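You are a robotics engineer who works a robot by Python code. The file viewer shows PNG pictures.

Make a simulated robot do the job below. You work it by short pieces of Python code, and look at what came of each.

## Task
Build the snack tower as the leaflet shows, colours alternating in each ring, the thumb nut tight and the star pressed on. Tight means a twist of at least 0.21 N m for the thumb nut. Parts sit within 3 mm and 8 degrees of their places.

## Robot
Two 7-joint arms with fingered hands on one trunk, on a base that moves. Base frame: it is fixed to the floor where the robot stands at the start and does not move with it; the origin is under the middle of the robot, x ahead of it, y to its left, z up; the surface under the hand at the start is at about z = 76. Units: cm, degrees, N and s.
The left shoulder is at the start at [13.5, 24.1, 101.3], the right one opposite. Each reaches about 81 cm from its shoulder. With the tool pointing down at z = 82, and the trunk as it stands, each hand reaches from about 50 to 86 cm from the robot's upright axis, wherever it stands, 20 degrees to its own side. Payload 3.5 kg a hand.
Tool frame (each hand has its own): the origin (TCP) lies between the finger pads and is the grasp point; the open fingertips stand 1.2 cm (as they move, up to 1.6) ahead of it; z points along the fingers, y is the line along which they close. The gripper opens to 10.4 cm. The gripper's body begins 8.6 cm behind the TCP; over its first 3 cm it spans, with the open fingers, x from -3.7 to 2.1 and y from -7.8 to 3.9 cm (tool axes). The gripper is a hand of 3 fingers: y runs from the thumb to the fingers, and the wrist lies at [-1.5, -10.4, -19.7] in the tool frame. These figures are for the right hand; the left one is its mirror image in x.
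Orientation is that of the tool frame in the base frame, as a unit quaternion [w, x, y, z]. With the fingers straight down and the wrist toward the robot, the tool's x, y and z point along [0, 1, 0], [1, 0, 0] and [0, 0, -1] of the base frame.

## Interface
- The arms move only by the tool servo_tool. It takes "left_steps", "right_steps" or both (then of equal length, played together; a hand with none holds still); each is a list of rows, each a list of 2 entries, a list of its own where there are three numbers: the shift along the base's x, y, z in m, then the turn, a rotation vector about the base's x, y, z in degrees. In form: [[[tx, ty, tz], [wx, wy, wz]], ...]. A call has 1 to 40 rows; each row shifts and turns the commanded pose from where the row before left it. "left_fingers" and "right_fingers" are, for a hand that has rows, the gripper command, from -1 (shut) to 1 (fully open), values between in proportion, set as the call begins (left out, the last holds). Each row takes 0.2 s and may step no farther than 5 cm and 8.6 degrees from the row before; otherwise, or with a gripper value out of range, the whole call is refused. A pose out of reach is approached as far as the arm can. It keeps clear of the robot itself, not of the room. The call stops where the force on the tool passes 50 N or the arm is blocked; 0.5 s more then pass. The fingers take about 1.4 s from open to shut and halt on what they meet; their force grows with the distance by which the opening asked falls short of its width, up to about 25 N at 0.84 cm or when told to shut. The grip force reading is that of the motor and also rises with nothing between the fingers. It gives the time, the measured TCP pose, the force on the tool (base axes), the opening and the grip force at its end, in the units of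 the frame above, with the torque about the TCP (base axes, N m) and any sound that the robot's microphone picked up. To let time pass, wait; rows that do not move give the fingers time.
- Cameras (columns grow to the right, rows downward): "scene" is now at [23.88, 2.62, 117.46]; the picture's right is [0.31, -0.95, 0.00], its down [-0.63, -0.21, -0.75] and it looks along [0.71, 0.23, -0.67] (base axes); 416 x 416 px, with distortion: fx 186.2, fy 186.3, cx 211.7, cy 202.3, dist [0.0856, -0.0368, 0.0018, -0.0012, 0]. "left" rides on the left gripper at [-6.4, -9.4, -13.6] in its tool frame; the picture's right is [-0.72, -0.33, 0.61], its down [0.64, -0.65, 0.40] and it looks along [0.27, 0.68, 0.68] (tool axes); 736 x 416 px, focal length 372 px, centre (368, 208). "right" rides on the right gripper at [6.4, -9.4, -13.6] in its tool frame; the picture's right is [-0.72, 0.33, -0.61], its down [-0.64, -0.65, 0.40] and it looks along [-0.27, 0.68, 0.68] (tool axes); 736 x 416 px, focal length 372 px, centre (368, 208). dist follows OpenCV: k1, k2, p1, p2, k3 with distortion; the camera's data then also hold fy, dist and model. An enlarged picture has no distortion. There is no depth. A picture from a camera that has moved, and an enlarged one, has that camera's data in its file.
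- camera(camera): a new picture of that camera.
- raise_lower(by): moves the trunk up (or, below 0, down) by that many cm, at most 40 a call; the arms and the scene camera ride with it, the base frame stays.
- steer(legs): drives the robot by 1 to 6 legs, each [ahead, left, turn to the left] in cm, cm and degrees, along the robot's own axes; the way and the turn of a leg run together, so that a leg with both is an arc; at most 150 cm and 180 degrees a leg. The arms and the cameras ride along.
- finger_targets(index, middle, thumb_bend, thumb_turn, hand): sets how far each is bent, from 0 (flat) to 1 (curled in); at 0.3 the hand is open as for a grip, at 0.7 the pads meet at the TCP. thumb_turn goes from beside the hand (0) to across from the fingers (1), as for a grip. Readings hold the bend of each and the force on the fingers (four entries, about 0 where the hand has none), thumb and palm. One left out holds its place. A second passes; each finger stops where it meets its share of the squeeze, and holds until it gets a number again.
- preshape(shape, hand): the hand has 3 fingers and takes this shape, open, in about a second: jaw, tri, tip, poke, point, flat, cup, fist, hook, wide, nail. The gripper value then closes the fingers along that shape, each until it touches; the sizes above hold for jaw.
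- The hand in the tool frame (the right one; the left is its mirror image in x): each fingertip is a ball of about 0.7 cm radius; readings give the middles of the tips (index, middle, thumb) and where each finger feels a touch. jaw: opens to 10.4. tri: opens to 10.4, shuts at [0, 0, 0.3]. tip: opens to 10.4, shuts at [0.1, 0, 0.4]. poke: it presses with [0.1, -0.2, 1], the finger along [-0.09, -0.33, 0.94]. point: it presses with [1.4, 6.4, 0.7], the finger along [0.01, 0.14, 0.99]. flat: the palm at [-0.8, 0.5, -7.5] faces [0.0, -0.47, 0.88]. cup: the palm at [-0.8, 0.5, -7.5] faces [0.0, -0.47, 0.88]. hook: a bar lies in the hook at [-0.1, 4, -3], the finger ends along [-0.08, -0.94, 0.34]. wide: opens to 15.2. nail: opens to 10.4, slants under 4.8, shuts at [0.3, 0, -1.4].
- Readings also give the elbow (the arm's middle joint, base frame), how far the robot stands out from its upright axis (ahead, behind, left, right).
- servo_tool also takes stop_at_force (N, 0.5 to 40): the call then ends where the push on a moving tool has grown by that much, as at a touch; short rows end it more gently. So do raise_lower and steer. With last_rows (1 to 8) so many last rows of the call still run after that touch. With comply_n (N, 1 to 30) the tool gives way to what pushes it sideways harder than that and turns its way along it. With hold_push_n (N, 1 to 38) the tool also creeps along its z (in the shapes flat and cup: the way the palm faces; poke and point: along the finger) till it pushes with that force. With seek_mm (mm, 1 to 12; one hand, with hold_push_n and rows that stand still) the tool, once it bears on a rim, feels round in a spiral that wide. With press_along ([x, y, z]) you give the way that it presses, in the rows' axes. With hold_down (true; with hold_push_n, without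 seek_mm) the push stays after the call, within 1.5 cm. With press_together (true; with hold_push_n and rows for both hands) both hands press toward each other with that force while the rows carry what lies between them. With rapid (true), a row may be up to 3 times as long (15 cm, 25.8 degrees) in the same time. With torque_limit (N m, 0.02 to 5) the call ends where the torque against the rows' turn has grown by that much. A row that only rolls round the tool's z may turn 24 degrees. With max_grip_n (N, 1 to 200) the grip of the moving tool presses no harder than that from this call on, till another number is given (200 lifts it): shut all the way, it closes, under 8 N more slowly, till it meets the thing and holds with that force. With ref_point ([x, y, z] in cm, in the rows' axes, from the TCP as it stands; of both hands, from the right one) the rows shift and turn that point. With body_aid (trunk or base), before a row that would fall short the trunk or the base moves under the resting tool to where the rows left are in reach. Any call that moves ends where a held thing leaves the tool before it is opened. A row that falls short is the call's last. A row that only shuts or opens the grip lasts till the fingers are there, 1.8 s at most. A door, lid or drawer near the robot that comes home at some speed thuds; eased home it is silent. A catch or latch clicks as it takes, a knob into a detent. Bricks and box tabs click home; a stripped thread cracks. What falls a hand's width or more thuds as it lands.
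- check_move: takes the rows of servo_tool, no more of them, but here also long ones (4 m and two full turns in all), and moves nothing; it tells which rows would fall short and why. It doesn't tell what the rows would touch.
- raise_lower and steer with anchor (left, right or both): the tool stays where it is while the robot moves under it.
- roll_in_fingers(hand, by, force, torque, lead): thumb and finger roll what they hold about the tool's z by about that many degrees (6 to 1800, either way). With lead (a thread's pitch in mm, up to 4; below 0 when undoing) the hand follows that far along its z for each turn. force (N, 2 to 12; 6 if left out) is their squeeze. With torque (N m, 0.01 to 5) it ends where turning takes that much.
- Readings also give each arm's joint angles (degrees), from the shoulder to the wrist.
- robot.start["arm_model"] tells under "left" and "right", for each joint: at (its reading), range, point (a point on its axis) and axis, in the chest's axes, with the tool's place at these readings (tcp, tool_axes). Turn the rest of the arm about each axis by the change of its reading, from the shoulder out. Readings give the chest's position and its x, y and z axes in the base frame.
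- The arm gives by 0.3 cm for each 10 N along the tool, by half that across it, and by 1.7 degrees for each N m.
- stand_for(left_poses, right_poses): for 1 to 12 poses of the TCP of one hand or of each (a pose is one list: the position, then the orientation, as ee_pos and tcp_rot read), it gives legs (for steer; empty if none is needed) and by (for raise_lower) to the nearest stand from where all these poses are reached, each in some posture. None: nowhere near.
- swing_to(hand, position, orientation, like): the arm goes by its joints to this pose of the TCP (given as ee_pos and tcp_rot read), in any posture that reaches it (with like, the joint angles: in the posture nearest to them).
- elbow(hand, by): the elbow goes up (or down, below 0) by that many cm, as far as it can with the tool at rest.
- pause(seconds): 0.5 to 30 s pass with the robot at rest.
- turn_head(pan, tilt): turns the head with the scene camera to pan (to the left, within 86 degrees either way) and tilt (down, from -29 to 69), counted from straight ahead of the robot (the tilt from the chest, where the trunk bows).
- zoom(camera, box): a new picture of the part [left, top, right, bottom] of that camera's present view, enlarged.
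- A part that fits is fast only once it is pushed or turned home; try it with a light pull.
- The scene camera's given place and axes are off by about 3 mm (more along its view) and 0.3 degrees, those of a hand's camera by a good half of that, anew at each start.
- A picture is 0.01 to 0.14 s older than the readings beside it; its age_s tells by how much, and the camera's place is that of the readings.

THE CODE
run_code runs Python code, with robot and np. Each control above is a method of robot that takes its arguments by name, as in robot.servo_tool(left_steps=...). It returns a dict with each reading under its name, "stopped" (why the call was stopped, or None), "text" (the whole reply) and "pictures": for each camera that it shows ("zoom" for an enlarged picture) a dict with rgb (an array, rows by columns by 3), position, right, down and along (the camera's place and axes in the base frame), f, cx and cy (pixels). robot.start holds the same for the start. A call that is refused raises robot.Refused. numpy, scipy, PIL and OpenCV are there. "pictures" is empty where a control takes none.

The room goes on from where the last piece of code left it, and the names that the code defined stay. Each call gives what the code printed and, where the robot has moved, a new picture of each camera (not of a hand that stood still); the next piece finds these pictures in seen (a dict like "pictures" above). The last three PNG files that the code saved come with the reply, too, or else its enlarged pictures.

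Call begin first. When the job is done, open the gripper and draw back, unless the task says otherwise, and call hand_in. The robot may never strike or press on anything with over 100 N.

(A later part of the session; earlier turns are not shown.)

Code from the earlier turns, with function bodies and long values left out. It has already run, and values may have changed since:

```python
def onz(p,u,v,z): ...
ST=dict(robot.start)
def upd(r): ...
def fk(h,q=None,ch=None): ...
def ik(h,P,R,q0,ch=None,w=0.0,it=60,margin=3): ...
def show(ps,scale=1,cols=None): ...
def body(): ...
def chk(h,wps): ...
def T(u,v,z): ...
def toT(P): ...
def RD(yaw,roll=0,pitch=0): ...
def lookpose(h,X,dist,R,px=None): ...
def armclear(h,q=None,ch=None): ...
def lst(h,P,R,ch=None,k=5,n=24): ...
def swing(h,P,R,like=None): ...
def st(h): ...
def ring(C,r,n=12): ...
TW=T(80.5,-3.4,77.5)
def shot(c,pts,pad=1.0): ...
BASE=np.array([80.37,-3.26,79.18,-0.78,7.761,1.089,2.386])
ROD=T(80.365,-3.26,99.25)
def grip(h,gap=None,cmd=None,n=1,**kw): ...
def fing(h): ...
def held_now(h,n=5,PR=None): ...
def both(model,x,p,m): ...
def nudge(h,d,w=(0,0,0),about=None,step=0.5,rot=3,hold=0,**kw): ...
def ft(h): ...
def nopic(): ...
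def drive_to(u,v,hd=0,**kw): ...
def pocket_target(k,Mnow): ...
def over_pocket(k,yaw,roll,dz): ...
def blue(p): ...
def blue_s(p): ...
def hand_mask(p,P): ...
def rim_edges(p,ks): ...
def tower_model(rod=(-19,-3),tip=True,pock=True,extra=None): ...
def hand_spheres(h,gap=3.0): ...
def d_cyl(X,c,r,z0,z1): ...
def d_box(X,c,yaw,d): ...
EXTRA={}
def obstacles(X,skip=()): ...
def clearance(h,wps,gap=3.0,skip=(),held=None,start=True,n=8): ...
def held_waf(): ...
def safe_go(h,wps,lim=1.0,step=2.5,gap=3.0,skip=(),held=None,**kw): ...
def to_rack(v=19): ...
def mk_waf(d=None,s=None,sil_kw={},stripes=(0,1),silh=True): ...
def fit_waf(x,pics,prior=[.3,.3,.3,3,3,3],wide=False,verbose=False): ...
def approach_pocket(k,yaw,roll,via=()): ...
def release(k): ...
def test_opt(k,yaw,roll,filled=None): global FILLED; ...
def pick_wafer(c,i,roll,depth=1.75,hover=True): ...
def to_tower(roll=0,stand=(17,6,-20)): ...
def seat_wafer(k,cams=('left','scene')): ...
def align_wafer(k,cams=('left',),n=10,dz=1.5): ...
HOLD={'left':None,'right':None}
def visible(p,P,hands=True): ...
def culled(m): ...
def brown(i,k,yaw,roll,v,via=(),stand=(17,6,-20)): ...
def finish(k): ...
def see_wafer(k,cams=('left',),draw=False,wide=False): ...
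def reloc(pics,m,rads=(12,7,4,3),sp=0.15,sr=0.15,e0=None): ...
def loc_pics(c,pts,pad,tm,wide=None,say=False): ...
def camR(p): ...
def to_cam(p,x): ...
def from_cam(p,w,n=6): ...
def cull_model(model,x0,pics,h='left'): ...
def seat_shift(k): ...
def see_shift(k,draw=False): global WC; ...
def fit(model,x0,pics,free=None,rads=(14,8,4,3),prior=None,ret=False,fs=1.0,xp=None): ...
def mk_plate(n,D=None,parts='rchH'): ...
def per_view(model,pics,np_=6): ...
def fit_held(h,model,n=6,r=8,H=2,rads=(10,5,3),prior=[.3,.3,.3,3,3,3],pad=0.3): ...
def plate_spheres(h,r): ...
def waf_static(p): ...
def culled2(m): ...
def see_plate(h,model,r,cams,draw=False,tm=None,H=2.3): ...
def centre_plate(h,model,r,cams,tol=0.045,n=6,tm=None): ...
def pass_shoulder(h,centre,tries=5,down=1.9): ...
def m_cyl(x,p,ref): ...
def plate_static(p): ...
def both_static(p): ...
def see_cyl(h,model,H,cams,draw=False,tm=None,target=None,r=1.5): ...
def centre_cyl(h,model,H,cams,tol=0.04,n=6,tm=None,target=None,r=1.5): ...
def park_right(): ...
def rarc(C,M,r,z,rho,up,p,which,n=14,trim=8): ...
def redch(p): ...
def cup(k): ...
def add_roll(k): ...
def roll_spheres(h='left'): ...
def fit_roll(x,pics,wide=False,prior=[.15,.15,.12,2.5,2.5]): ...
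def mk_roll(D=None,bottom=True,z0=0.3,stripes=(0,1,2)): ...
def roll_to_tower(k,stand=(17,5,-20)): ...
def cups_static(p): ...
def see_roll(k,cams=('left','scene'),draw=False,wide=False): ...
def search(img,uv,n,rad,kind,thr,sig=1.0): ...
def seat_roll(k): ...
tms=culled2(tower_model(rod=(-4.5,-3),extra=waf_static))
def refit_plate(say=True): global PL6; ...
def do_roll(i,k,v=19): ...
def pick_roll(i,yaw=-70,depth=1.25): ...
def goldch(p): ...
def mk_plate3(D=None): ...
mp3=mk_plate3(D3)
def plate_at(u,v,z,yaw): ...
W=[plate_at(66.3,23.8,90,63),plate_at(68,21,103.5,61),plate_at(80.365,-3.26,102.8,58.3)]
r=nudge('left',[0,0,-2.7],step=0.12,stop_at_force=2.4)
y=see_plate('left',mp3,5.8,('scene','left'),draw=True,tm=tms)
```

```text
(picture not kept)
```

```python
nudge('left',[0.01,0.04,0],[-1.1,0,-0.6],about=T(*y[:3]),hold=2)
y=see_plate('left',mp3,5.8,('scene','left'),tm=tms)
r=nudge('left',[0,0,-2.2],step=0.1,stop_at_force=2.4); print(r['stopped']); ft('left'); print(held_now('left',6))
y=see_plate('left',mp3,5.8,('scene','left'),draw=True,tm=tms); nopic()
```

```text
plate off [ 0.03  0.   -2.08] [ 0.83  0.41 58.83] {'n': 252, 'inl': 243, 'med': 0.22} single [array([-0.04, -0.  ,  0.03]), array([-0.,  0.,  0.])]
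None
left [80.14 -3.6  96.61] F [-0.58 -1.23 -1.  ] T [-0.01  0.03  0.04] gap 1.43 [6.8, 5.1, 0.0, 0.0, 11.1, 0.0]
[80.37 -3.26 95.03  0.82  0.41 58.81]
  scene [0.05 0.01 0.03 0.01 0.03 0.06] {'n': 208, 'inl': 191, 'med': 0.22}
  left [-0.07  0.12  0.08  0.02 -0.01  0.03] {'n': 134, 'inl': 114, 'med': 0.44}
plate off [ 0.03  0.04 -4.22] [ 1.19  0.97 56.65] {'n': 238, 'inl': 226, 'med': 0.32} single [array([-0.01,  0.01,  0.02]), array([ 0.02, -0.01, -0.04])]
at 968 s; pictures: scene, left, v099.png, v100.png
```

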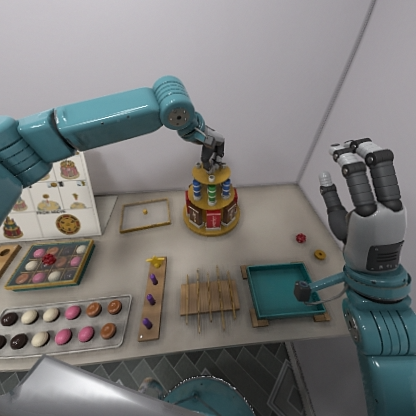

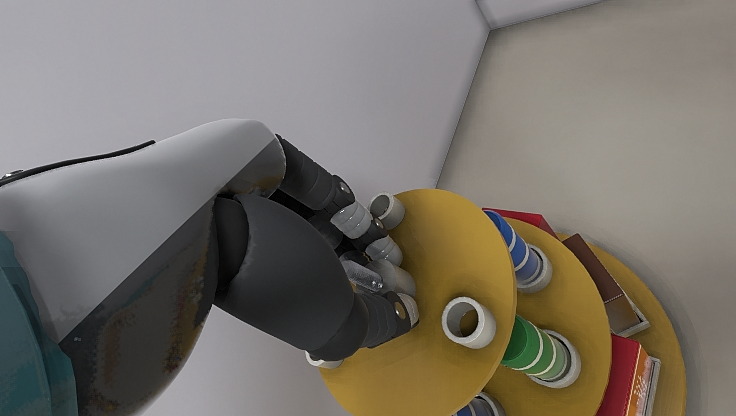

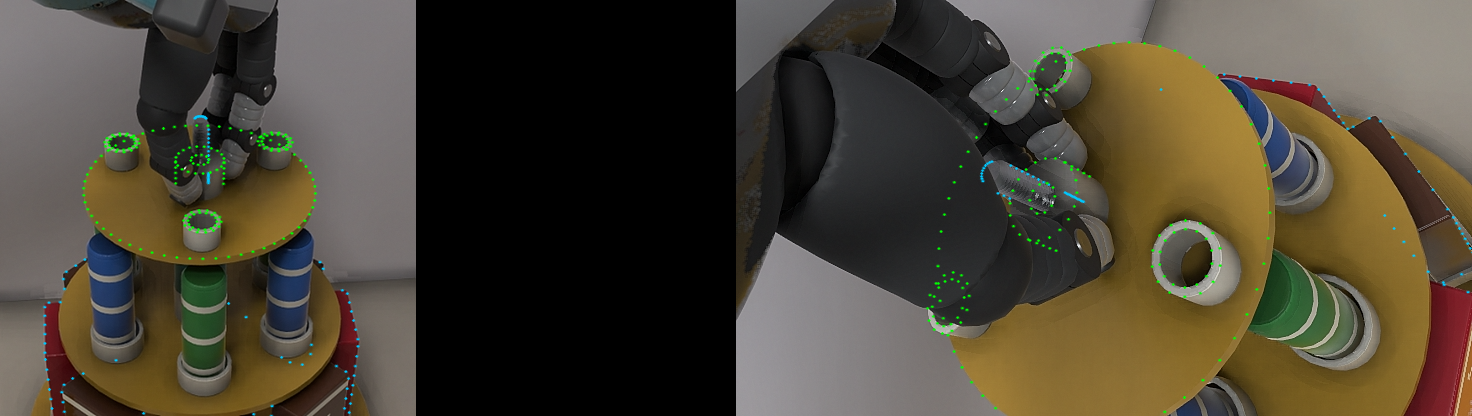

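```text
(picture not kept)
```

```python
nudge('left',[0,0,0],[-0.8,-0.6,2.6],about=T(*y[:3]),hold=2); ft('left')
y=see_plate('left',mp3,5.8,('scene','left'),tm=tms)
r=nudge('left',[0,0,-1.0],step=0.08,stop_at_force=2.4); print(r['stopped']); ft('left'); print(held_now('left',6))
y=see_plate('left',mp3,5.8,('scene','left'),draw=True,tm=tms); nopic()
```

```text
left [80.17 -3.6  96.65] F [-0.48  0.17 -0.5 ] T [ 0.02 -0.01  0.04] gap 1.43 [6.5, 4.4, 0.1, 0.0, 10.8, 0.0]
plate off [-0.02 -0.   -4.17] [-2.02  0.92 59.3 ] {'n': 233, 'inl': 220, 'med': 0.24} single [array([ 0.06,  0.  , -0.04]), array([ 0.01, -0.  , -0.01])]
STOPPED: stopped in row 11 (left hand): the force on the tool changed by as much as was asked; the commanded pose now lies on the row's line, as far along as the tool got
stopped in row 11 (left hand): the force on the tool changed by as much as was asked; the commanded pose now lies on the row's line, as far along as the tool got
left [80.16 -3.61 96.16] F [ 0.85 -0.43  0.7 ] T [ 0.04 -0.01  0.01] gap 1.43 [6.7, 4.8, 0.0, 0.1, 11.4, 0.1]
[80.35 -3.26 94.52 -2.05  0.88 59.23]
  scene [ 0.01 -0.01  0.05  0.01  0.06  0.05] {'n': 222, 'inl': 209, 'med': 0.22}
  left [-0.04  0.07  0.11  0.01 -0.04  0.01] {'n': 142, 'inl': 110, 'med': 0.39}
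plate off [ 0.  -0.  -4.7] [-0.75 -0.03 60.  ] {'n': 236, 'inl': 225, 'med': 0.38} single [array([ 0.08, -0.  , -0.03]), array([ 0.03, -0.01, -0.05])]
at 971 s; pictures: scene, left, v101.png, v102.png
```

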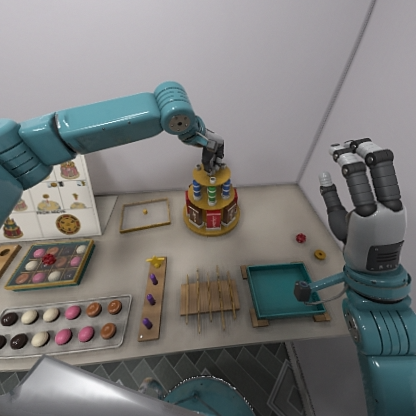

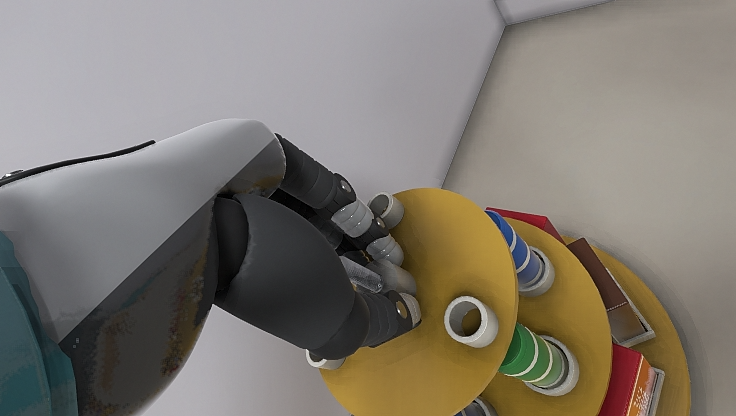

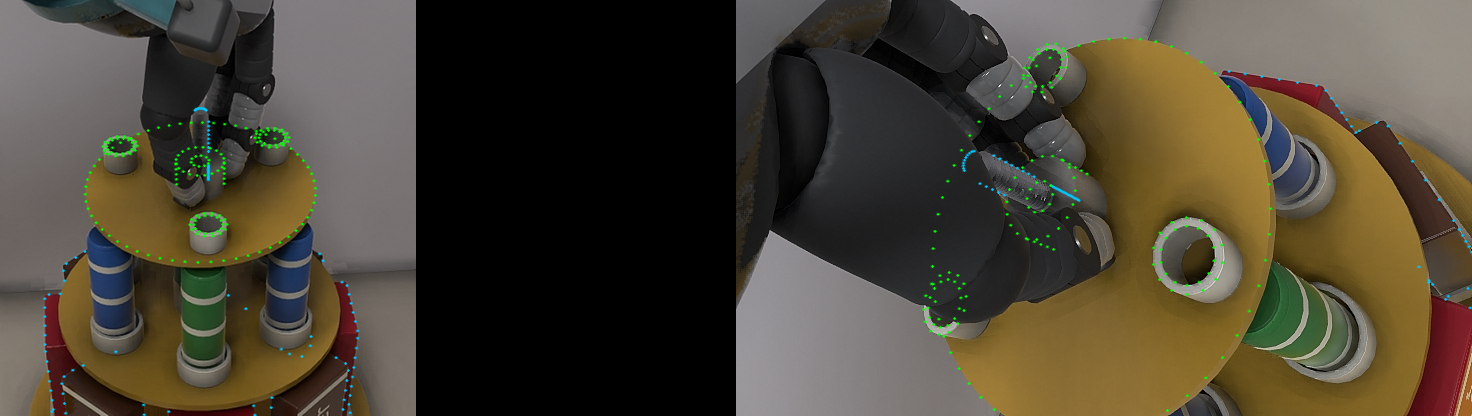

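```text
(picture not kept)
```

```python
grip('left',gap=3.6,n=3); fing('left')
HOLD['left']=None
r=nudge('left',[0,0,6.5],step=0.5,stop_at_force=4); print(r['stopped'])
pics=[loc_pics(c,np.vstack([ring(T(80.365,-3.26,94.5),6),ROD]),0.3,tms,wide=np.vstack([ring(TW+[0,0,1.5],9.5),ring(TW+[0,0,9],9)]),say=True) for c in ('scene','left')]
PL3,info=fit(mp3,y,pics,rads=(6,4,3),prior=[.2,.2,.2,2,2,2]); print(PL3,info)
show([both(mp3,PL3,p,tms) for p in pics]); nopic()
```

```text
left gap 3.55 grip 0.1 ff [0.0, 0.1, 0.1, 0.0, 0.2, 0.0] tips [[-0.6, 2.43, 0.36], [1.02, 2.51, 0.39], [-0.01, -2.66, 0.34]] F [-0.4, 0.8, 0.8]
None
  scene [-0.    0.02  0.06  0.03  0.07  0.05] {'n': 224, 'inl': 211, 'med': 0.2}
  left [ 0.05  0.08  0.   -0.06  0.01  0.05] {'n': 182, 'inl': 164, 'med': 0.33}
[80.38 -3.28 94.54 -0.08 -0.02 61.27] {'n': 309, 'inl': 297, 'med': 0.19}
at 976 s; pictures: scene, left, v103.png, v104.png
```

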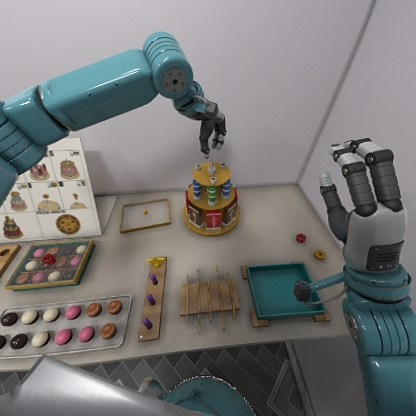

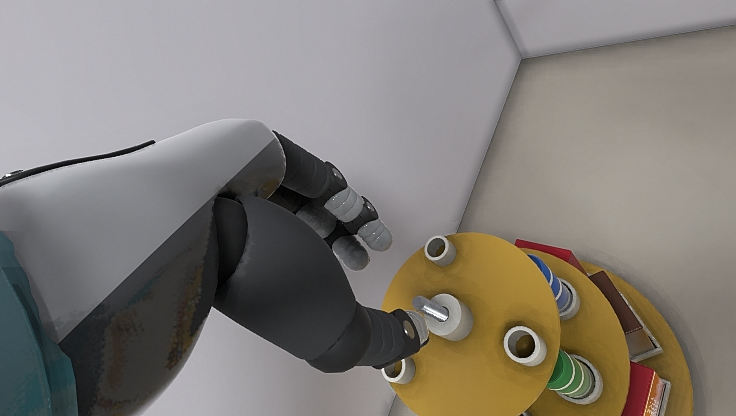

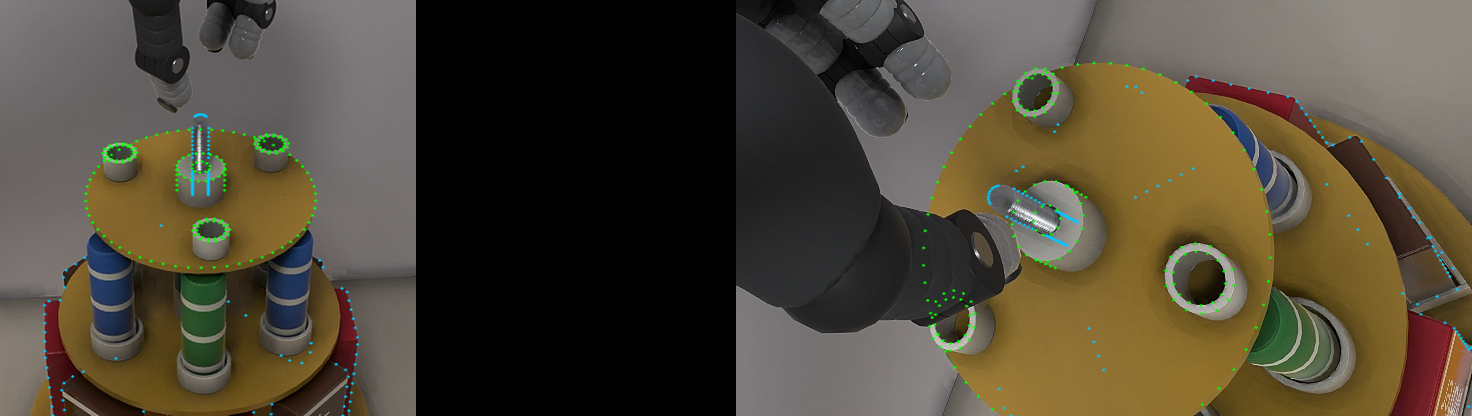

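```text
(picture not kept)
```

```python
print(EXTRA)
r=safe_go('left',[(T(78,-1,107),RD(-38)),(T(64,22,112),RD(-35))],lim=1.0,step=2.5,gap=3.6,skip=('rod',)); st('left')
```

```text
{'p6': <function <lambda> at 0x7f76d6b30860>, 'star': <function <lambda> at 0x7f76d6c22020>, 'candles': <function <lambda> at 0x7f76d6c21080>, 'teal': <function <lambda> at 0x7f76d6b311c0>, 'cup0': <function add_roll.<locals>.<lambda>.<locals>.<lambda> at 0x7f76d6c9b9c0>, 'cup4': <function add_roll.<locals>.<lambda>.<locals>.<lambda> at 0x7f76d6c20180>, 'cup2': <function add_roll.<locals>.<lambda>.<locals>.<lambda> at 0x7f76d6b30cc0>, 'cup5': <function add_roll.<locals>.<lambda>.<locals>.<lambda> at 0x7f76d6b33e20>, 'cup1': <function add_roll.<locals>.<lambda>.<locals>.<lambda> at 0x7f76d6c9a2a0>, 'cup3': <function add_roll.<locals>.<lambda>.<locals>.<lambda> at 0x7f76d6b32e80>}
left T [ 63.86  21.99 112.01] rv [  0.1  -0.3 -35.1] F [0.5, 0.8, -0.6] gap 3.52 grip 0.0 q [115  84 -59 130 101 -92  34] elb [ 48.4  50.8 115.6] wr [ 56.1  29.2 131.6]
at 979 s; pictures: scene, left
```

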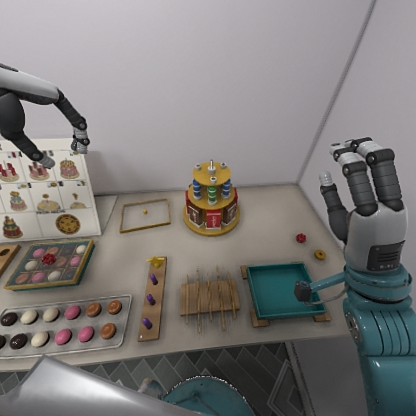

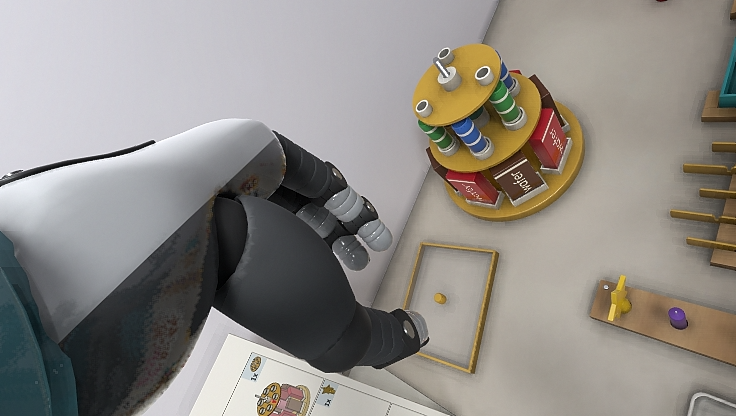

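```python
EXTRA['p3']=lambda X:d_cyl(X,BASE,5.85,94.4,94.9)
EXTRA['hub3']=lambda X:d_cyl(X,BASE,1.25,94.4,96.5)
zn0=shot('scene',ring(T(63,-34,76.5),7),0.1)
drive_to(18,18,6); body(); st('left'); st('right')
show([zn0['rgb']],scale=2); nopic()
```

```text
base now (table) [18.16 18.17] 6.0
t 982.0 base [15.35, 20.6, 14.3] chest [22.0, 22.07, 113.22] [0.9505, 0.2421, -0.1947] trunk [-22.6, 52.8] out [46.0, 24.0, 60.5, 34.7]
left T [ 52.78  53.69 111.92] rv [ 0.2 -0.  -9.1] F [-0.6, -0.1, -0.7] gap 3.52 grip 0.1 q [115  84 -58 130 101 -92  34] elb [ 26.2  72.9 115.6] wr [ 42.6  56.8 131.7]
right T [ 62.2   13.88 113.47] rv [  15.7 -107.6   29. ] F [-0.3, 0.2, 0.5] gap 4.49 grip 0.0 q [  7  10 -19 138 -12  14   9] elb [30.2 -9.5 82.9] wr [50.   2.7 98.4]
at 982 s; pictures: scene, right, left, v105.png, v106.png
```

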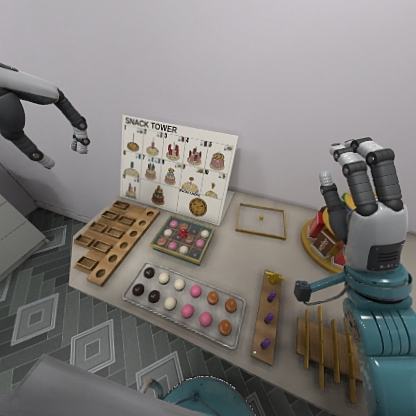

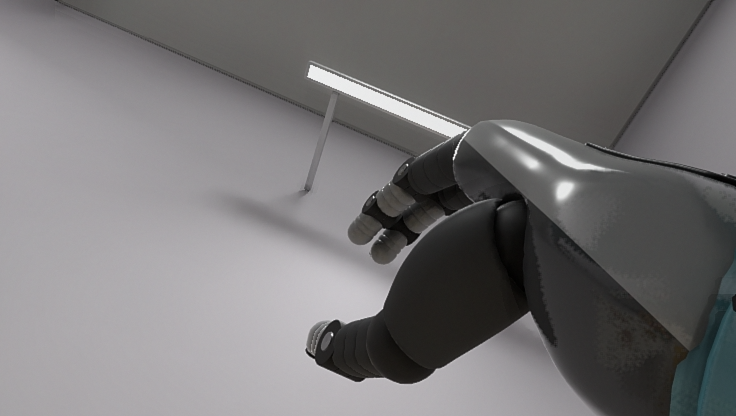

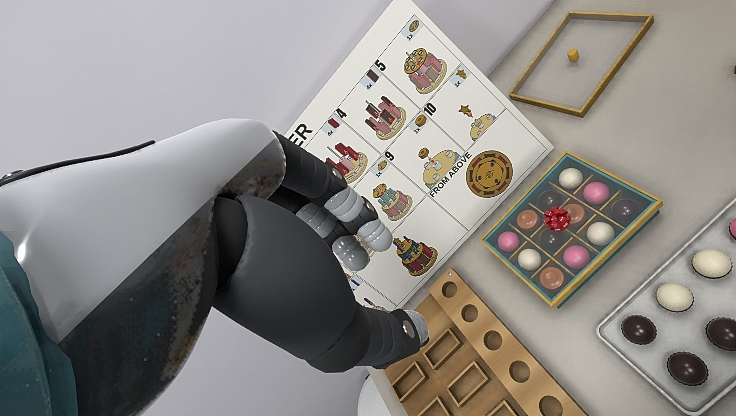

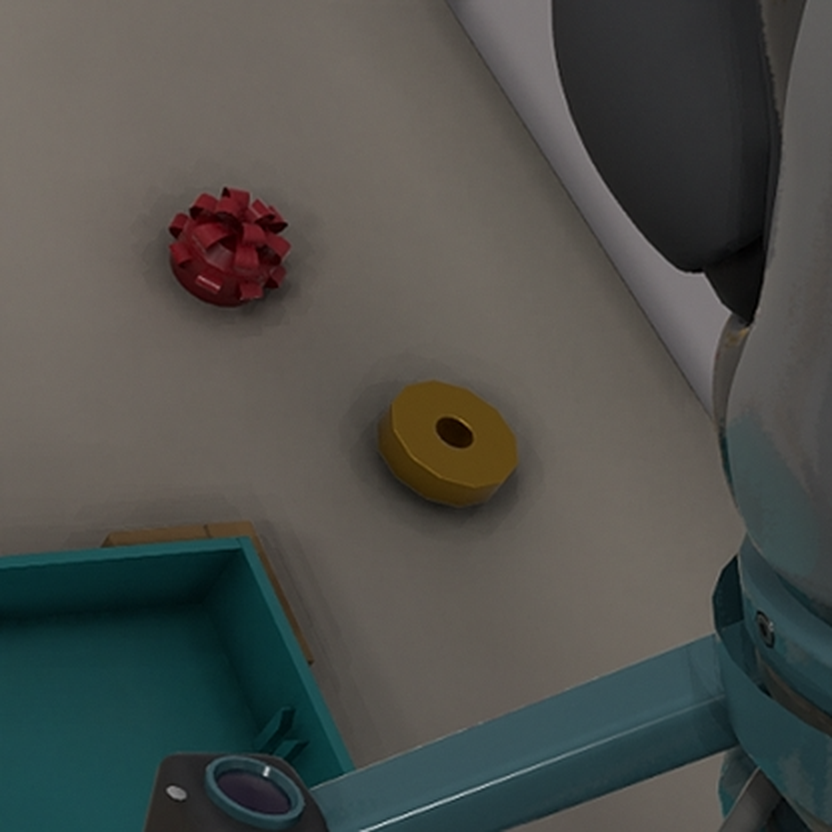

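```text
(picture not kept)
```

```python
za=robot.zoom(camera='scene',box=[128,150,232,228])['pictures']['zoom']
zb=robot.zoom(camera='left',box=[360,50,560,280])['pictures']['zoom']
show([za['rgb'],zb['rgb']],scale=2); nopic()
print(onz(zn0,np.array([453,431])/2,77.1) if True else '')
for yaw in(-30,-45,-60,-75):
    print(yaw); lst('right',T(61.9,-34.6,77.3),RD(yaw),k=3)
print('rod')
for yaw in(10,-10,-30):
    print(yaw); lst('right',T(80.4,-3.3,99.0),RD(yaw),k=3)
```

```text
Traceback (most recent call last):
  File "code142", line 5, in <module>
    print(onz(zn0,np.array([453,431])/2,77.1) if True else '')
          ~~~^^^^^^^^^^^^^^^^^^^^^^^^^^^^^^^^
TypeError: onz() missing 1 required positional argument: 'z'
at 982 s; pictures: v108.png
```

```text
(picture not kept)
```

```python
show([za['rgb'],zb['rgb']],scale=2,cols=1); nopic()
for yaw in(-30,-45,-60,-75):
    print(yaw); lst('right',T(61.9,-34.6,77.3),RD(yaw),k=3)
print('rod')
for yaw in(10,-10,-30):
    print(yaw); lst('right',T(80.4,-3.3,99.0),RD(yaw),k=3)
```

```text
-30
   [ 47. 101. -76. 111.  31. -36.  90.] m33 [ 31.5 -35.2 115.5] [ 52.1 -30.7  97. ]
   [ 11. 105. -48. 111.  24. -31. 106.] m33 [ 34.5 -34.4 118.5] [ 52.1 -30.7  97. ]
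   [-32.  59.  32. 111.  37. -57.  48.] m33 [ 24.4 -32.5 101. ] [ 52.1 -30.7  97. ]
-45
   [ 19. 100. -50. 113.  31. -47. 107.] m31 [ 34.  -34.8 116. ] [ 53.5 -28.3  97. ]
   [ 41.  98. -68. 113.  32. -50. 103.] m31 [ 32.8 -35.1 114.6] [ 53.4 -28.3  97. ]
   [  93.   98. -115.  113.   33.  -54.   94.] m31 [ 30.8 -35.3 111.9] [ 53.4 -28.3  97. ]
-60
   [-15. 104. -19. 112.  38. -55. 123.] m32 [ 37.8 -33.8 117.5] [ 55.4 -26.3  97. ]
   [-32.  77.  20. 112.  32. -72.  97.] m32 [ 30.5 -34.7 106.8] [ 55.4 -26.3  97. ]
   [  88.   93. -110.  112.   35.  -65.  108.] m32 [ 33.2 -35.1 111.7] [ 55.4 -26.3  97. ]
-75
   [ 35.  89. -54. 110.  40. -76. 119.] m34 [ 35.3 -34.7 110.6] [ 57.7 -24.9  97. ]
   [ 44.  89. -64. 110.  41. -76. 119.] m34 [ 35.4 -34.7 110.8] [ 57.7 -24.9  97. ]
   [ 78.  89. -99. 110.  41. -76. 120.] m34 [ 35.6 -34.7 111.1] [ 57.7 -24.9  97. ]
rod
10
   [ 111.   56.  -92.  101. -109.   68. -135.] m37 [ 50.7 -26.3 115.9] [ 70.4  -6.6 118.7]
   [ 86.  52. -58. 101.  61. -82.  38.] m33 [ 51.8 -25.1 109. ] [ 70.4  -6.6 118.7]
   [  77.   48.  -45.  101. -125.   89. -146.] m26 [ 52.3 -23.7 105.9] [ 70.3  -6.6 118.7]
-10
   [107.  52. -87. 102.  61. -82.  67.] m33 [ 52.4 -24.6 115.2] [ 69.8  -3.  118.7]
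   [ 101.   51.  -78.  102. -122.   86. -115.] m29 [ 52.7 -24.4 113.3] [ 69.8  -3.  118.7]
   [  93.   49.  -68.  102. -126.   91. -118.] m24 [ 53.  -23.9 110.8] [ 69.8  -3.  118.7]
-30
   [103.  45. -81.  99.  55. -98.  85.] m17 [ 54.6 -21.8 113.9] [ 70.6   0.6 118.7]
   [102.  45. -80.  99.  55. -99.  84.] m16 [ 54.6 -21.8 113.6] [ 70.6   0.6 118.7]
   [-57. 136.  71.  99.  68. -84.  92.] m9 [ 53.6 -21.5 120.9] [ 70.6   0.6 118.7]
at 982 s; pictures: v109.png, v110.png
```

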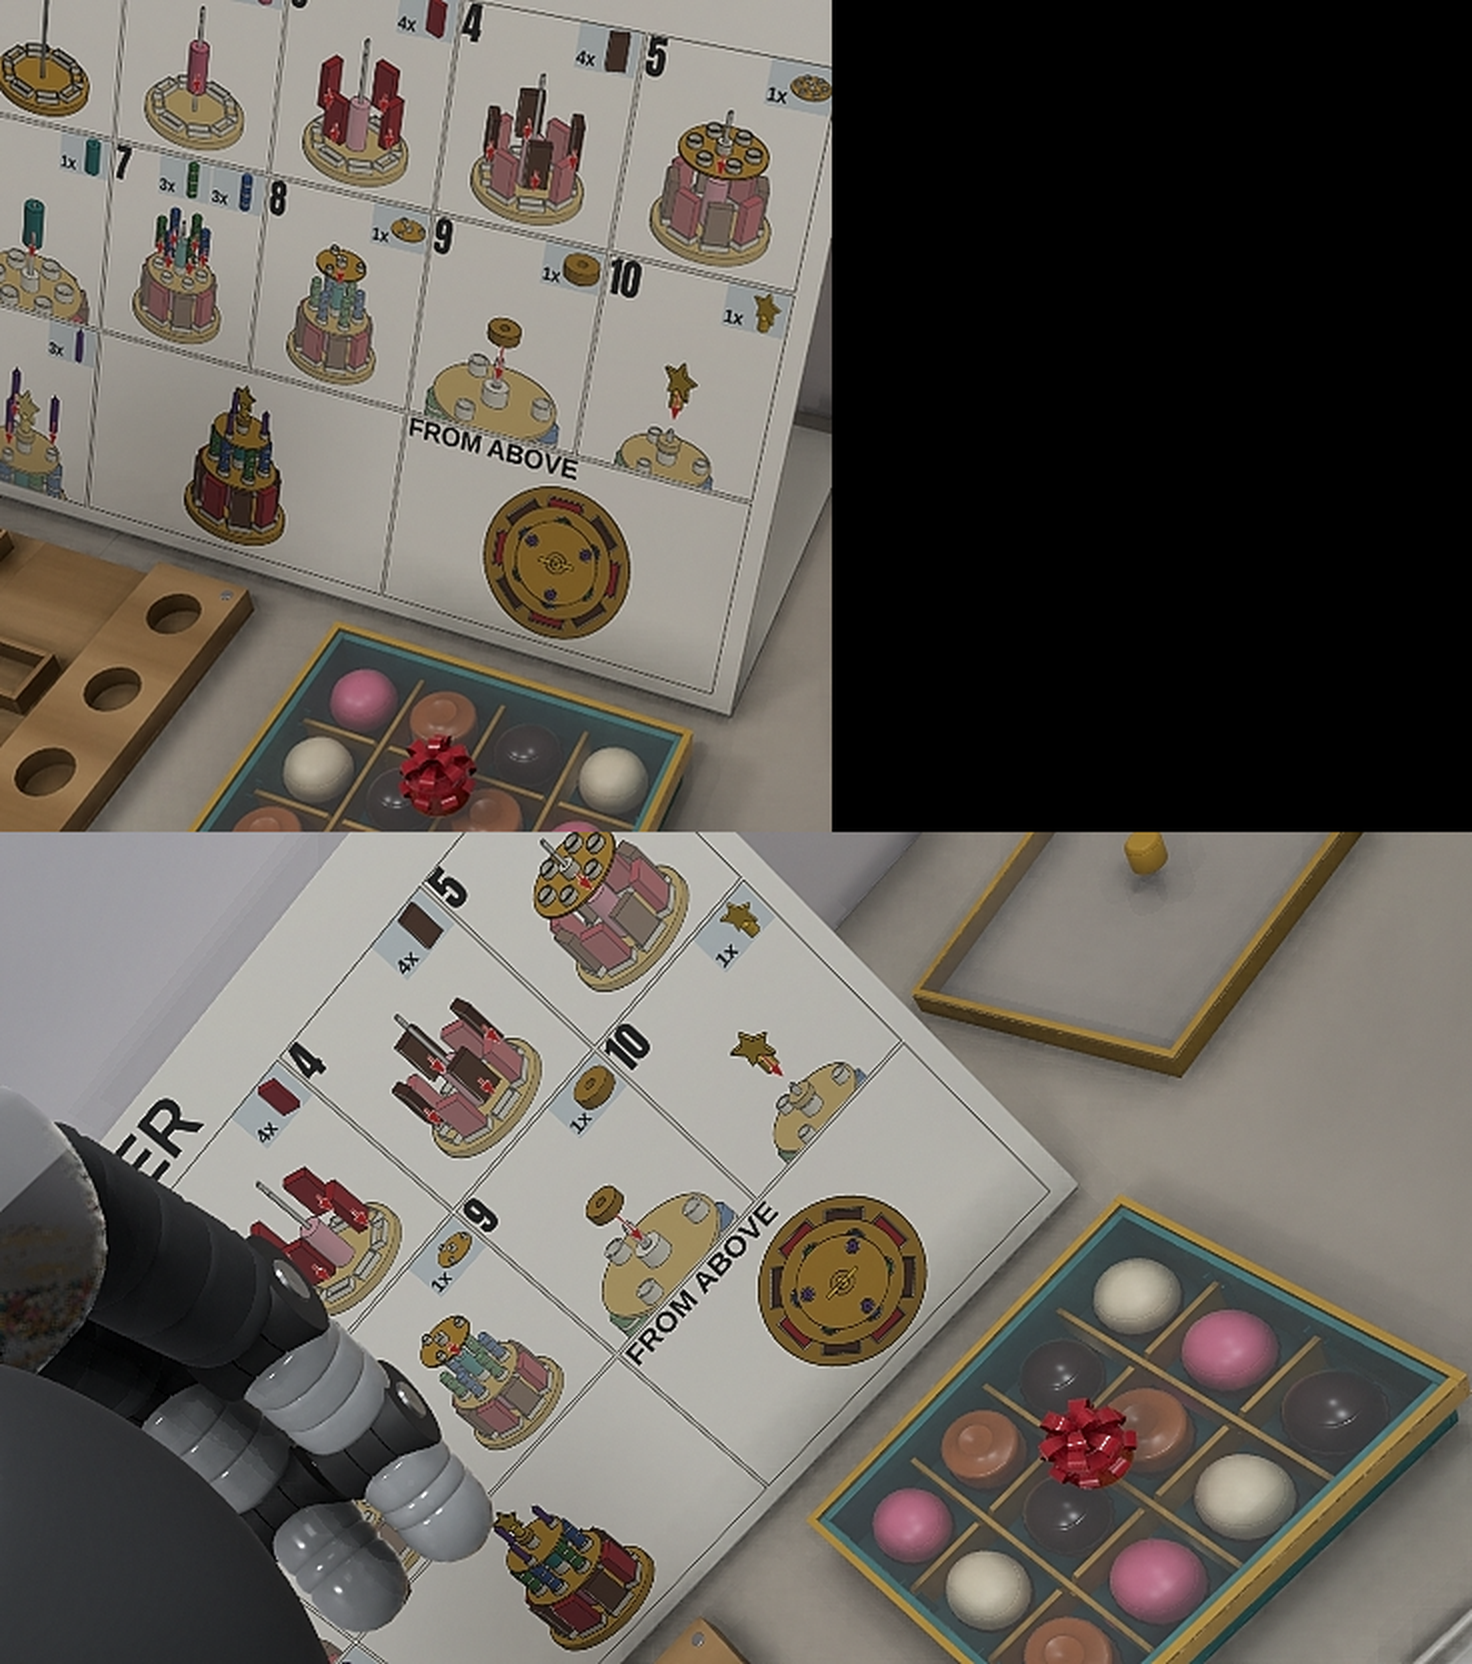

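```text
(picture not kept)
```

```python
drive_to(18,26,2); body()
print(toT(onz(zn0,453/2,431/2,77.1)))
for yaw in(-30,-45,-60):
    print(yaw); lst('right',T(61.9,-34.6,77.3),RD(yaw),k=3)
print('rod')
for yaw in(10,-10,-30):
    print(yaw); lst('right',T(80.4,-3.3,99.0),RD(yaw),k=3)
print('unfold'); lst('right',T(66,6,112),RD(-10,30),k=4)
```

```text
base now (table) [17.98 25.76] 2.0
t 983.7 base [14.07, 28.09, 10.3] chest [20.82, 29.38, 113.07] [0.9652, 0.1748, -0.1947] trunk [-22.6, 52.8] out [46.0, 24.0, 60.5, 34.7]
[ 61.1  -34.37  77.1 ]
-30
   [ 39.  95. -64.  94.  50. -27.  65.] m50 [ 29.6 -28.1 113.5] [ 52.1 -30.7  97. ]
   [ 30.  96. -57.  94.  50. -26.  67.] m50 [ 29.9 -28.1 113.9] [ 52.1 -30.7  97. ]
   [  0.  44.  33.  94.  37. -69.  11.] m46 [ 26.8 -19.9  91.9] [ 52.1 -30.7  97. ]
-45
   [-16.  67.  19.  97.  38. -59.  56.] m47 [ 25.9 -26.  101.6] [ 53.4 -28.3  97. ]
   [ 13.  29.  38.  97.  15. -80.  14.] m35 [ 31.3 -14.2  87.4] [ 53.4 -28.3  97. ]
   [ 14.  29.  39.  97.  14. -80.  13.] m35 [ 31.4 -14.   87.3] [ 53.4 -28.3  97. ]
-60
   [ 19.  90. -38.  97.  42. -55.  95.] m47 [ 31.2 -27.9 111. ] [ 55.4 -26.3  97. ]
   [ -9.  71.   8.  97.  34. -68.  77.] m47 [ 28.  -26.6 102.9] [ 55.4 -26.3  97. ]
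   [  90.   90. -109.   97.   42.  -55.   95.] m38 [ 31.3 -27.9 111.2] [ 55.4 -26.3  97. ]
rod
10
   [ 74.  47. -37.  93.  56. -88.  20.] m27 [ 48.9 -18.  104.8] [ 70.4  -6.6 118.7]
   [ 72.  44. -33.  93.  54. -90.  19.] m25 [ 49.2 -17.2 103.8] [ 70.4  -6.6 118.7]
   [ 68.  38. -22.  93.  47. -96.  14.] m19 [ 50.  -14.9 101.4] [ 70.4  -6.6 118.7]
-10
   [ 94.  53. -69.  97.  58. -83.  52.] m32 [ 48.7 -19.6 111.2] [ 69.8  -3.  118.7]
   [ 87.  51. -59.  97.  54. -88.  49.] m27 [ 49. -19. 109.] [ 69.8  -3.  118.7]
   [ 84.  50. -55.  96.  52. -89.  48.] m26 [ 49.2 -18.7 108.1] [ 69.9  -3.  118.7]
-30
   [ 120.   48. -105.   95. -114.   81.  -99.] m34 [ 49.5 -17.8 119.1] [ 70.6   0.6 118.7]
   [  86.   44.  -57.   95.   44. -101.   66.] m14 [ 51.1 -16.5 108.2] [ 70.6   0.6 118.7]
   [  86.   44.  -56.   95.   43. -102.   66.] m13 [ 51.1 -16.4 108. ] [ 70.6   0.6 118.7]
unfold
   [123.  71. -80. 127.  87. -73.  83.] m17 [ 39.9 -25.1 117.9] [ 53.8  -3.2 128.3]
   [ 146.   71. -106.  127.   90.  -65.   83.] m17 [ 38.  -25.1 121. ] [ 53.8  -3.2 128.3]
   [ 81.  57. -28. 127.  77. -97.  80.] m17 [ 45.8 -21.9 109.1] [ 53.8  -3.2 128.3]
   [ 82.  58. -29. 127.  77. -96.  80.] m17 [ 45.6 -22.  109.3] [ 53.8  -3.2 128.3]
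at 984 s; pictures: scene, right, left
```

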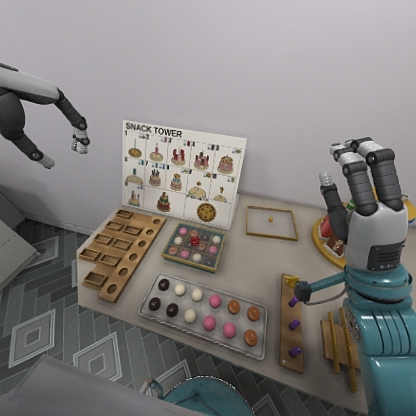

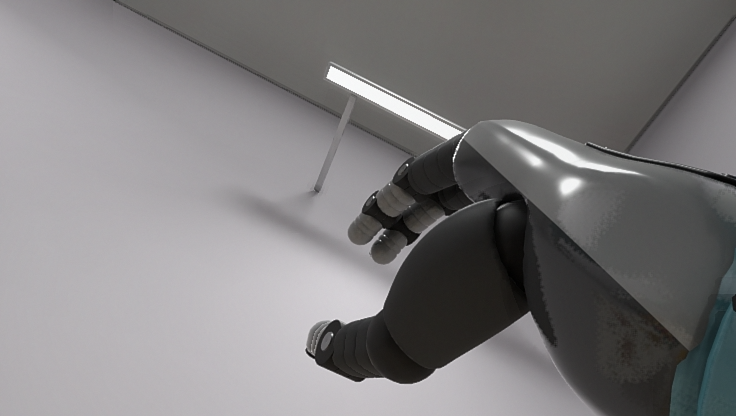

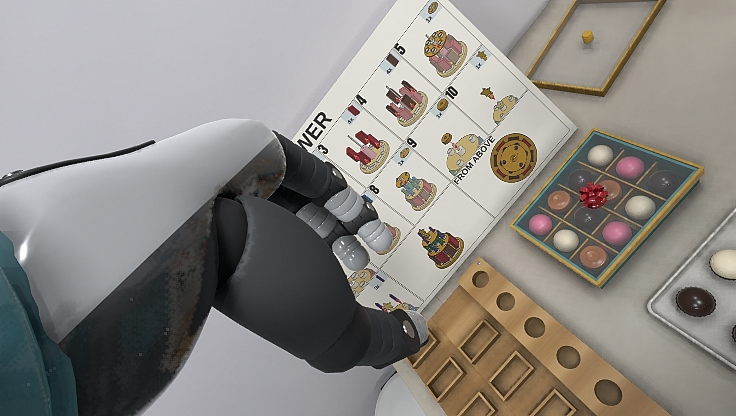

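```python
Pu,Ru=T(66,6,114),RD(-10,30)
q,e=ik('right',Pu,Ru,[80,60,-50,115,60,-80,70]); print(q.round(),e)
q0=np.array(ST['right_joint angles'])
for t in np.linspace(0,1,9):
    qq=q0*(1-t)+q*t; p,R,pts=fk('right',qq); print(toT(p).round(1),armclear('right',qq))
r=swing('right',Pu,Ru,like=q); st('right')
upd(robot.turn_head(pan=-40,tilt=42));
```

```text
[ 93.  61. -39. 125.  82. -92.  81.] 0.00791831426852684
[ 61.6  18.7 113.5] {'elb': array([28.1, -2.4, 82.7]), 'wr': array([48.8,  8.4, 98.3]), 'wall': np.float64(33.8), 'back': np.float64(40.9)}
[ 64.6  20.8 113.8] {'elb': array([33.7, -5.3, 83.9]), 'wr': array([ 51.4,   8. , 101.1]), 'wall': np.float64(30.9), 'back': np.float64(38.3)}
[ 67.   22.6 113.6] {'elb': array([38.7, -8.2, 86.5]), 'wr': array([ 53.6,   7.3, 104.4]), 'wall': np.float64(28.0), 'back': np.float64(36.1)}
[ 68.9  23.5 113. ] {'elb': array([ 42.9, -11. ,  90. ]), 'wr': array([ 55.4,   6.3, 108. ]), 'wall': np.float64(25.2), 'back': np.float64(34.3)}
[ 70.2  22.9 112.1] {'elb': array([ 45.9, -13.7,  94.4]), 'wr': array([ 56.7,   5.1, 112.1]), 'wall': np.float64(22.5), 'back': np.float64(33.0)}
[ 70.8  20.6 111.6] {'elb': array([ 47.6, -16.3,  99.2]), 'wr': array([ 57.3,   3.5, 116.5]), 'wall': np.float64(19.9), 'back': np.float64(32.4)}
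[ 70.6  16.7 111.7] {'elb': array([ 47.9, -18.7, 104.1]), 'wr': array([ 57. ,   1.6, 121.2]), 'wall': np.float64(17.5), 'back': np.float64(32.7)}
[ 69.   11.6 112.5] {'elb': array([ 47. , -20.9, 108.6]), 'wr': array([ 55.9,  -0.7, 125.8]), 'wall': np.float64(15.3), 'back': np.float64(33.8)}
[ 66.   6. 114.] {'elb': array([ 44.9, -22.8, 112.5]), 'wr': array([ 53.8,  -3.2, 130.3]), 'wall': np.float64(13.4), 'back': np.float64(35.9)}
right T [ 66.06   5.97 114.09] rv [30.1 -2.5 -9.8] F [-0.6, -0.4, 0.3] gap 4.49 grip 0.0 q [ 92  61 -39 125  82 -92  81] elb [ 44.6 -22.9 112.6] wr [ 53.7  -3.2 130.2]
at 989 s; pictures: scene, right
```

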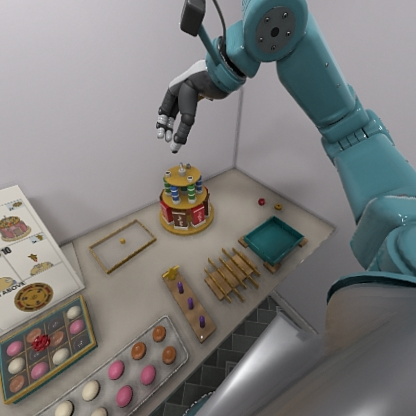

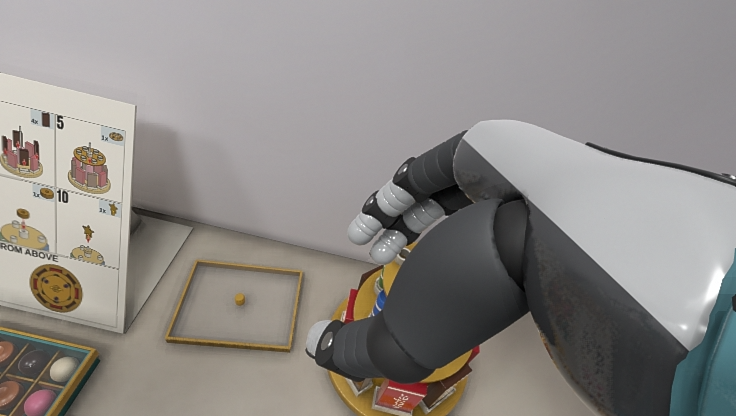

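```python
EXTRA['bow']=lambda X:d_cyl(X,np.array([67.5,-32.8]),1.8,76,78.6)
EXTRA['tbox']=lambda X:d_box(X,np.array([51.5,-21.5,76.]),0,[15.5,15.5,4.5])
for px in [(245,540),(110,545),(350,750)]: print(toT(onz(zn0,px[0]/2,px[1]/2,79.5)))
print(toT(onz(zn0,228/2,250/2,77.2)))
Wn=[(T(60,-12,104),RD(-30,10)),(T(60,-32.5,92),RD(-45)),(T(60,-33,86),RD(-45))]
r=safe_go('right',Wn,lim=2,step=2.5,gap=4.5); st('right')
upd(robot.preshape(shape='tip',hand='right')); fing('right')
grip('right',gap=4.5,n=3); fing('right')
```

```text
[ 57.58 -26.6   79.5 ]
[ 57.72 -23.45  79.5 ]
[ 52.7  -26.82  79.5 ]
[ 66.71 -30.92  77.2 ]
right T [ 59.97 -32.95  85.81] rv [ -0.2   0.1 -45.1] F [0.4, -0.3, -0.2] gap 4.49 grip 0.0 q [ 64 104 -74 110  52 -51  75] elb [ 25.7 -27.9 116.2] wr [ 51.6 -26.5 105.7]
right gap 9.2 grip 0.1 ff [0.1, 0.0, 0.1, 0.1, 0.0, 0.0] tips [[-0.03, 5.7, 0.31], [-0.88, -0.35, -4.43], [0.0, -5.85, 0.19]] F [0.3, -0.2, -0.7]
right gap 4.47 grip 0.1 ff [0.1, 0.0, 0.0, 0.0, 0.0, 0.1] tips [[0.07, 2.93, 0.46], [-0.89, -0.39, -4.69], [-0.01, -3.07, 0.33]] F [-0.5, 0.0, 0.8]
at 996 s; pictures: scene, right
```

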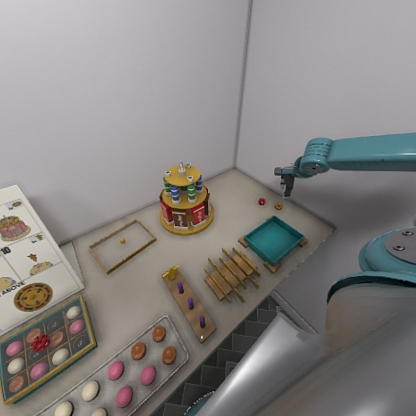

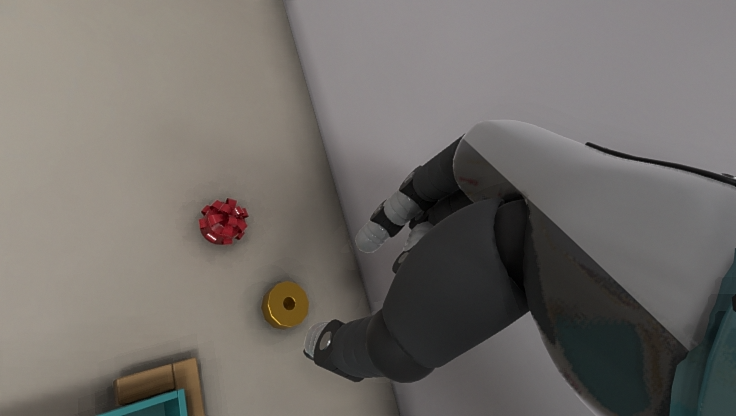

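```python
NC=T(61.1,-34.4,76.5)
n1=shot('right',ring(NC,2.2),0.3); ns=shot('scene',ring(NC,3),0.3)
P2=lookpose('right',NC,17,RD(-20,-5,-8),px=(200,230)); print(toT(P2))
print(clearance('right',[(P2,RD(-20,-5,-8))],4.5), chk('right',[(P2,RD(-20,-5,-8))])['text'][:100])
show([n1['rgb'],ns['rgb']],scale=2,cols=1); nopic()
```

```text
[ 60.26 -41.01  78.85]
[('wall', -2.3), ('table', 1.3), ('tbox', 4.1)] every row is in reach
right fingertips at the last pose, as now bent (base frame): [[68.4, -32.5, 79
at 996 s; pictures: scene, v111.png, v112.png
```

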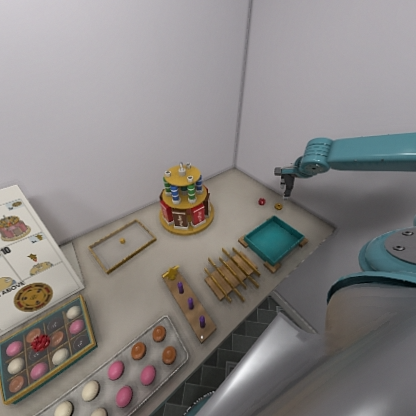

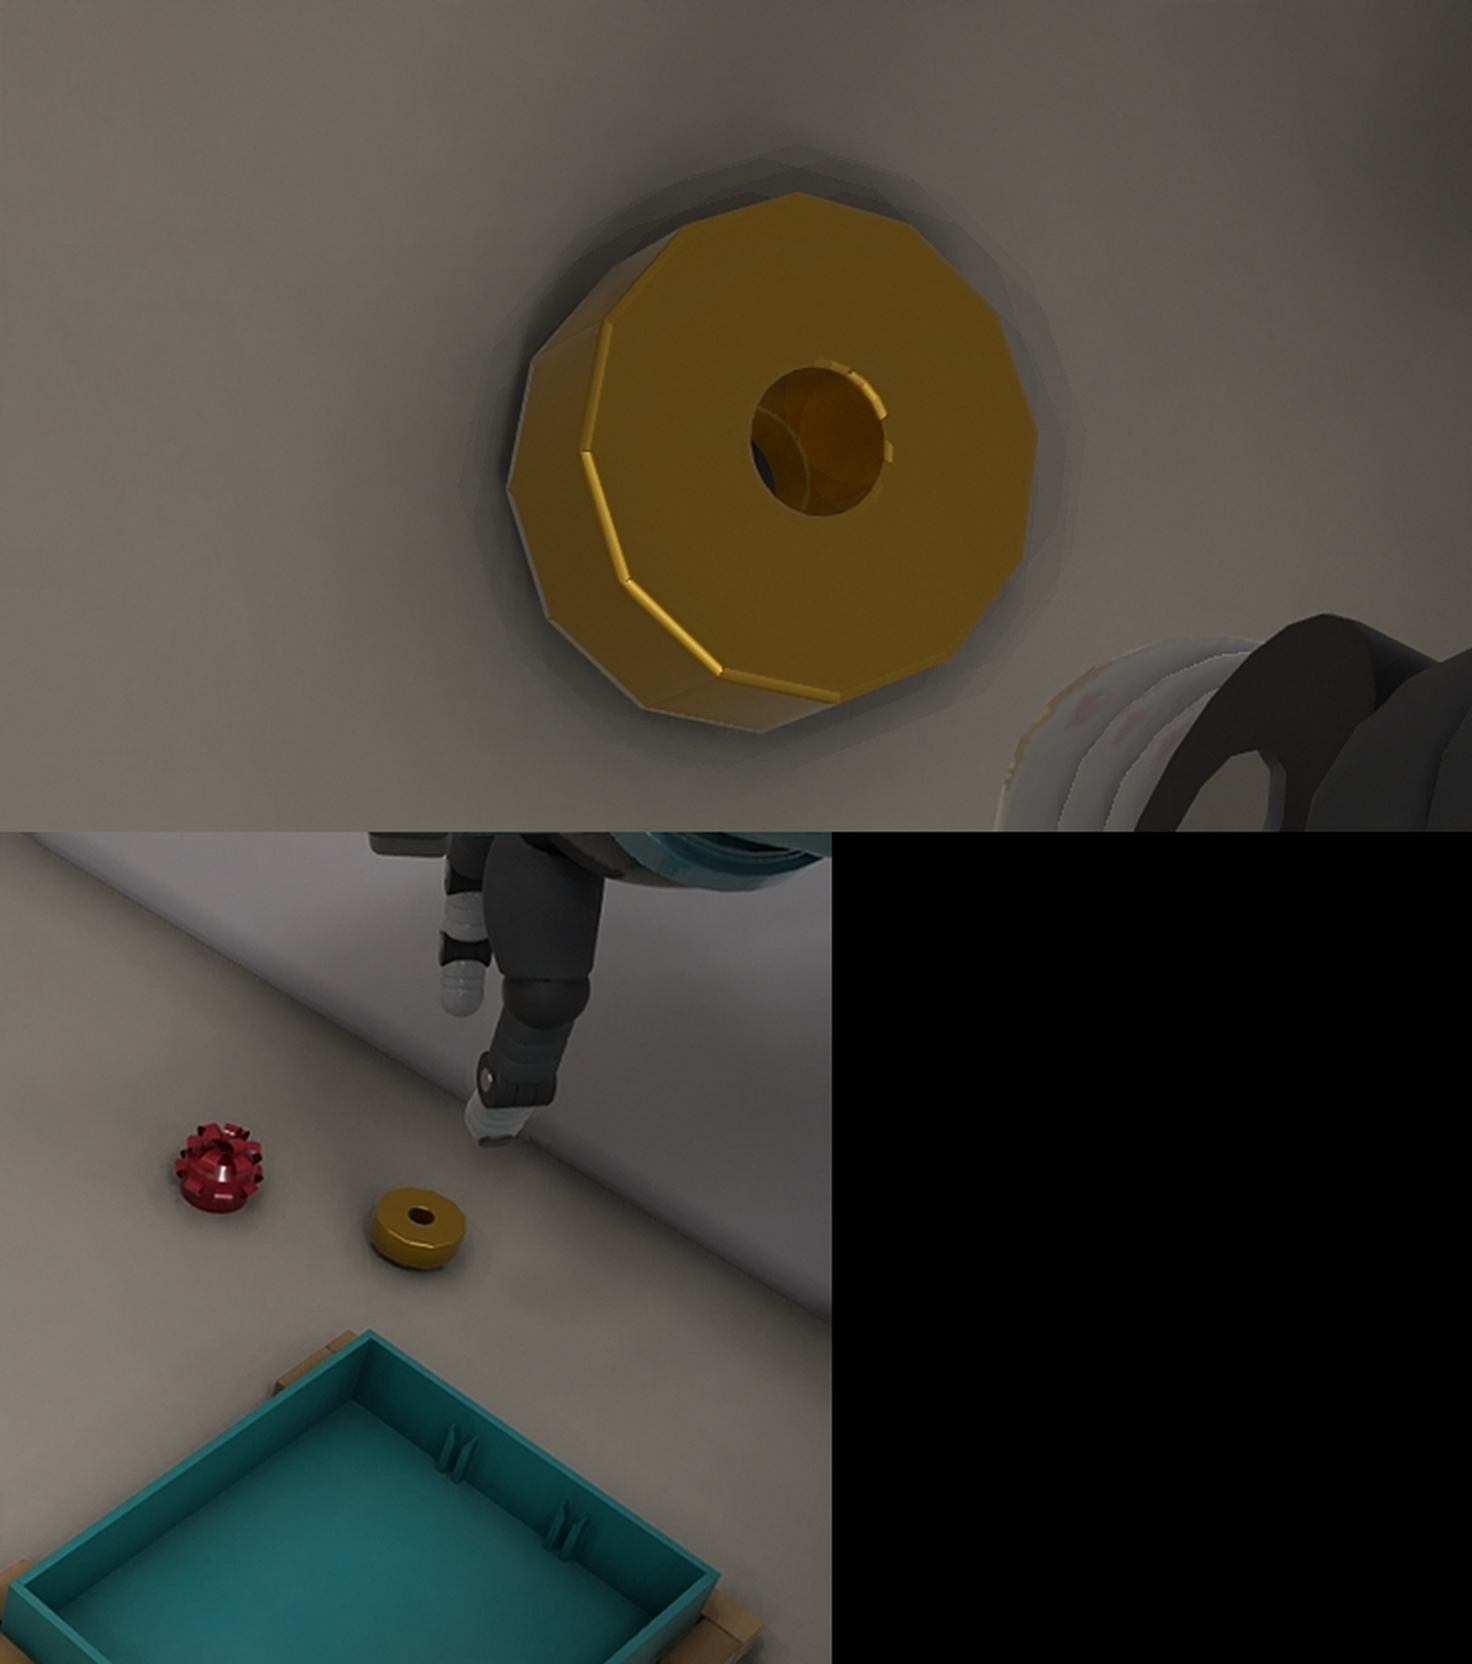

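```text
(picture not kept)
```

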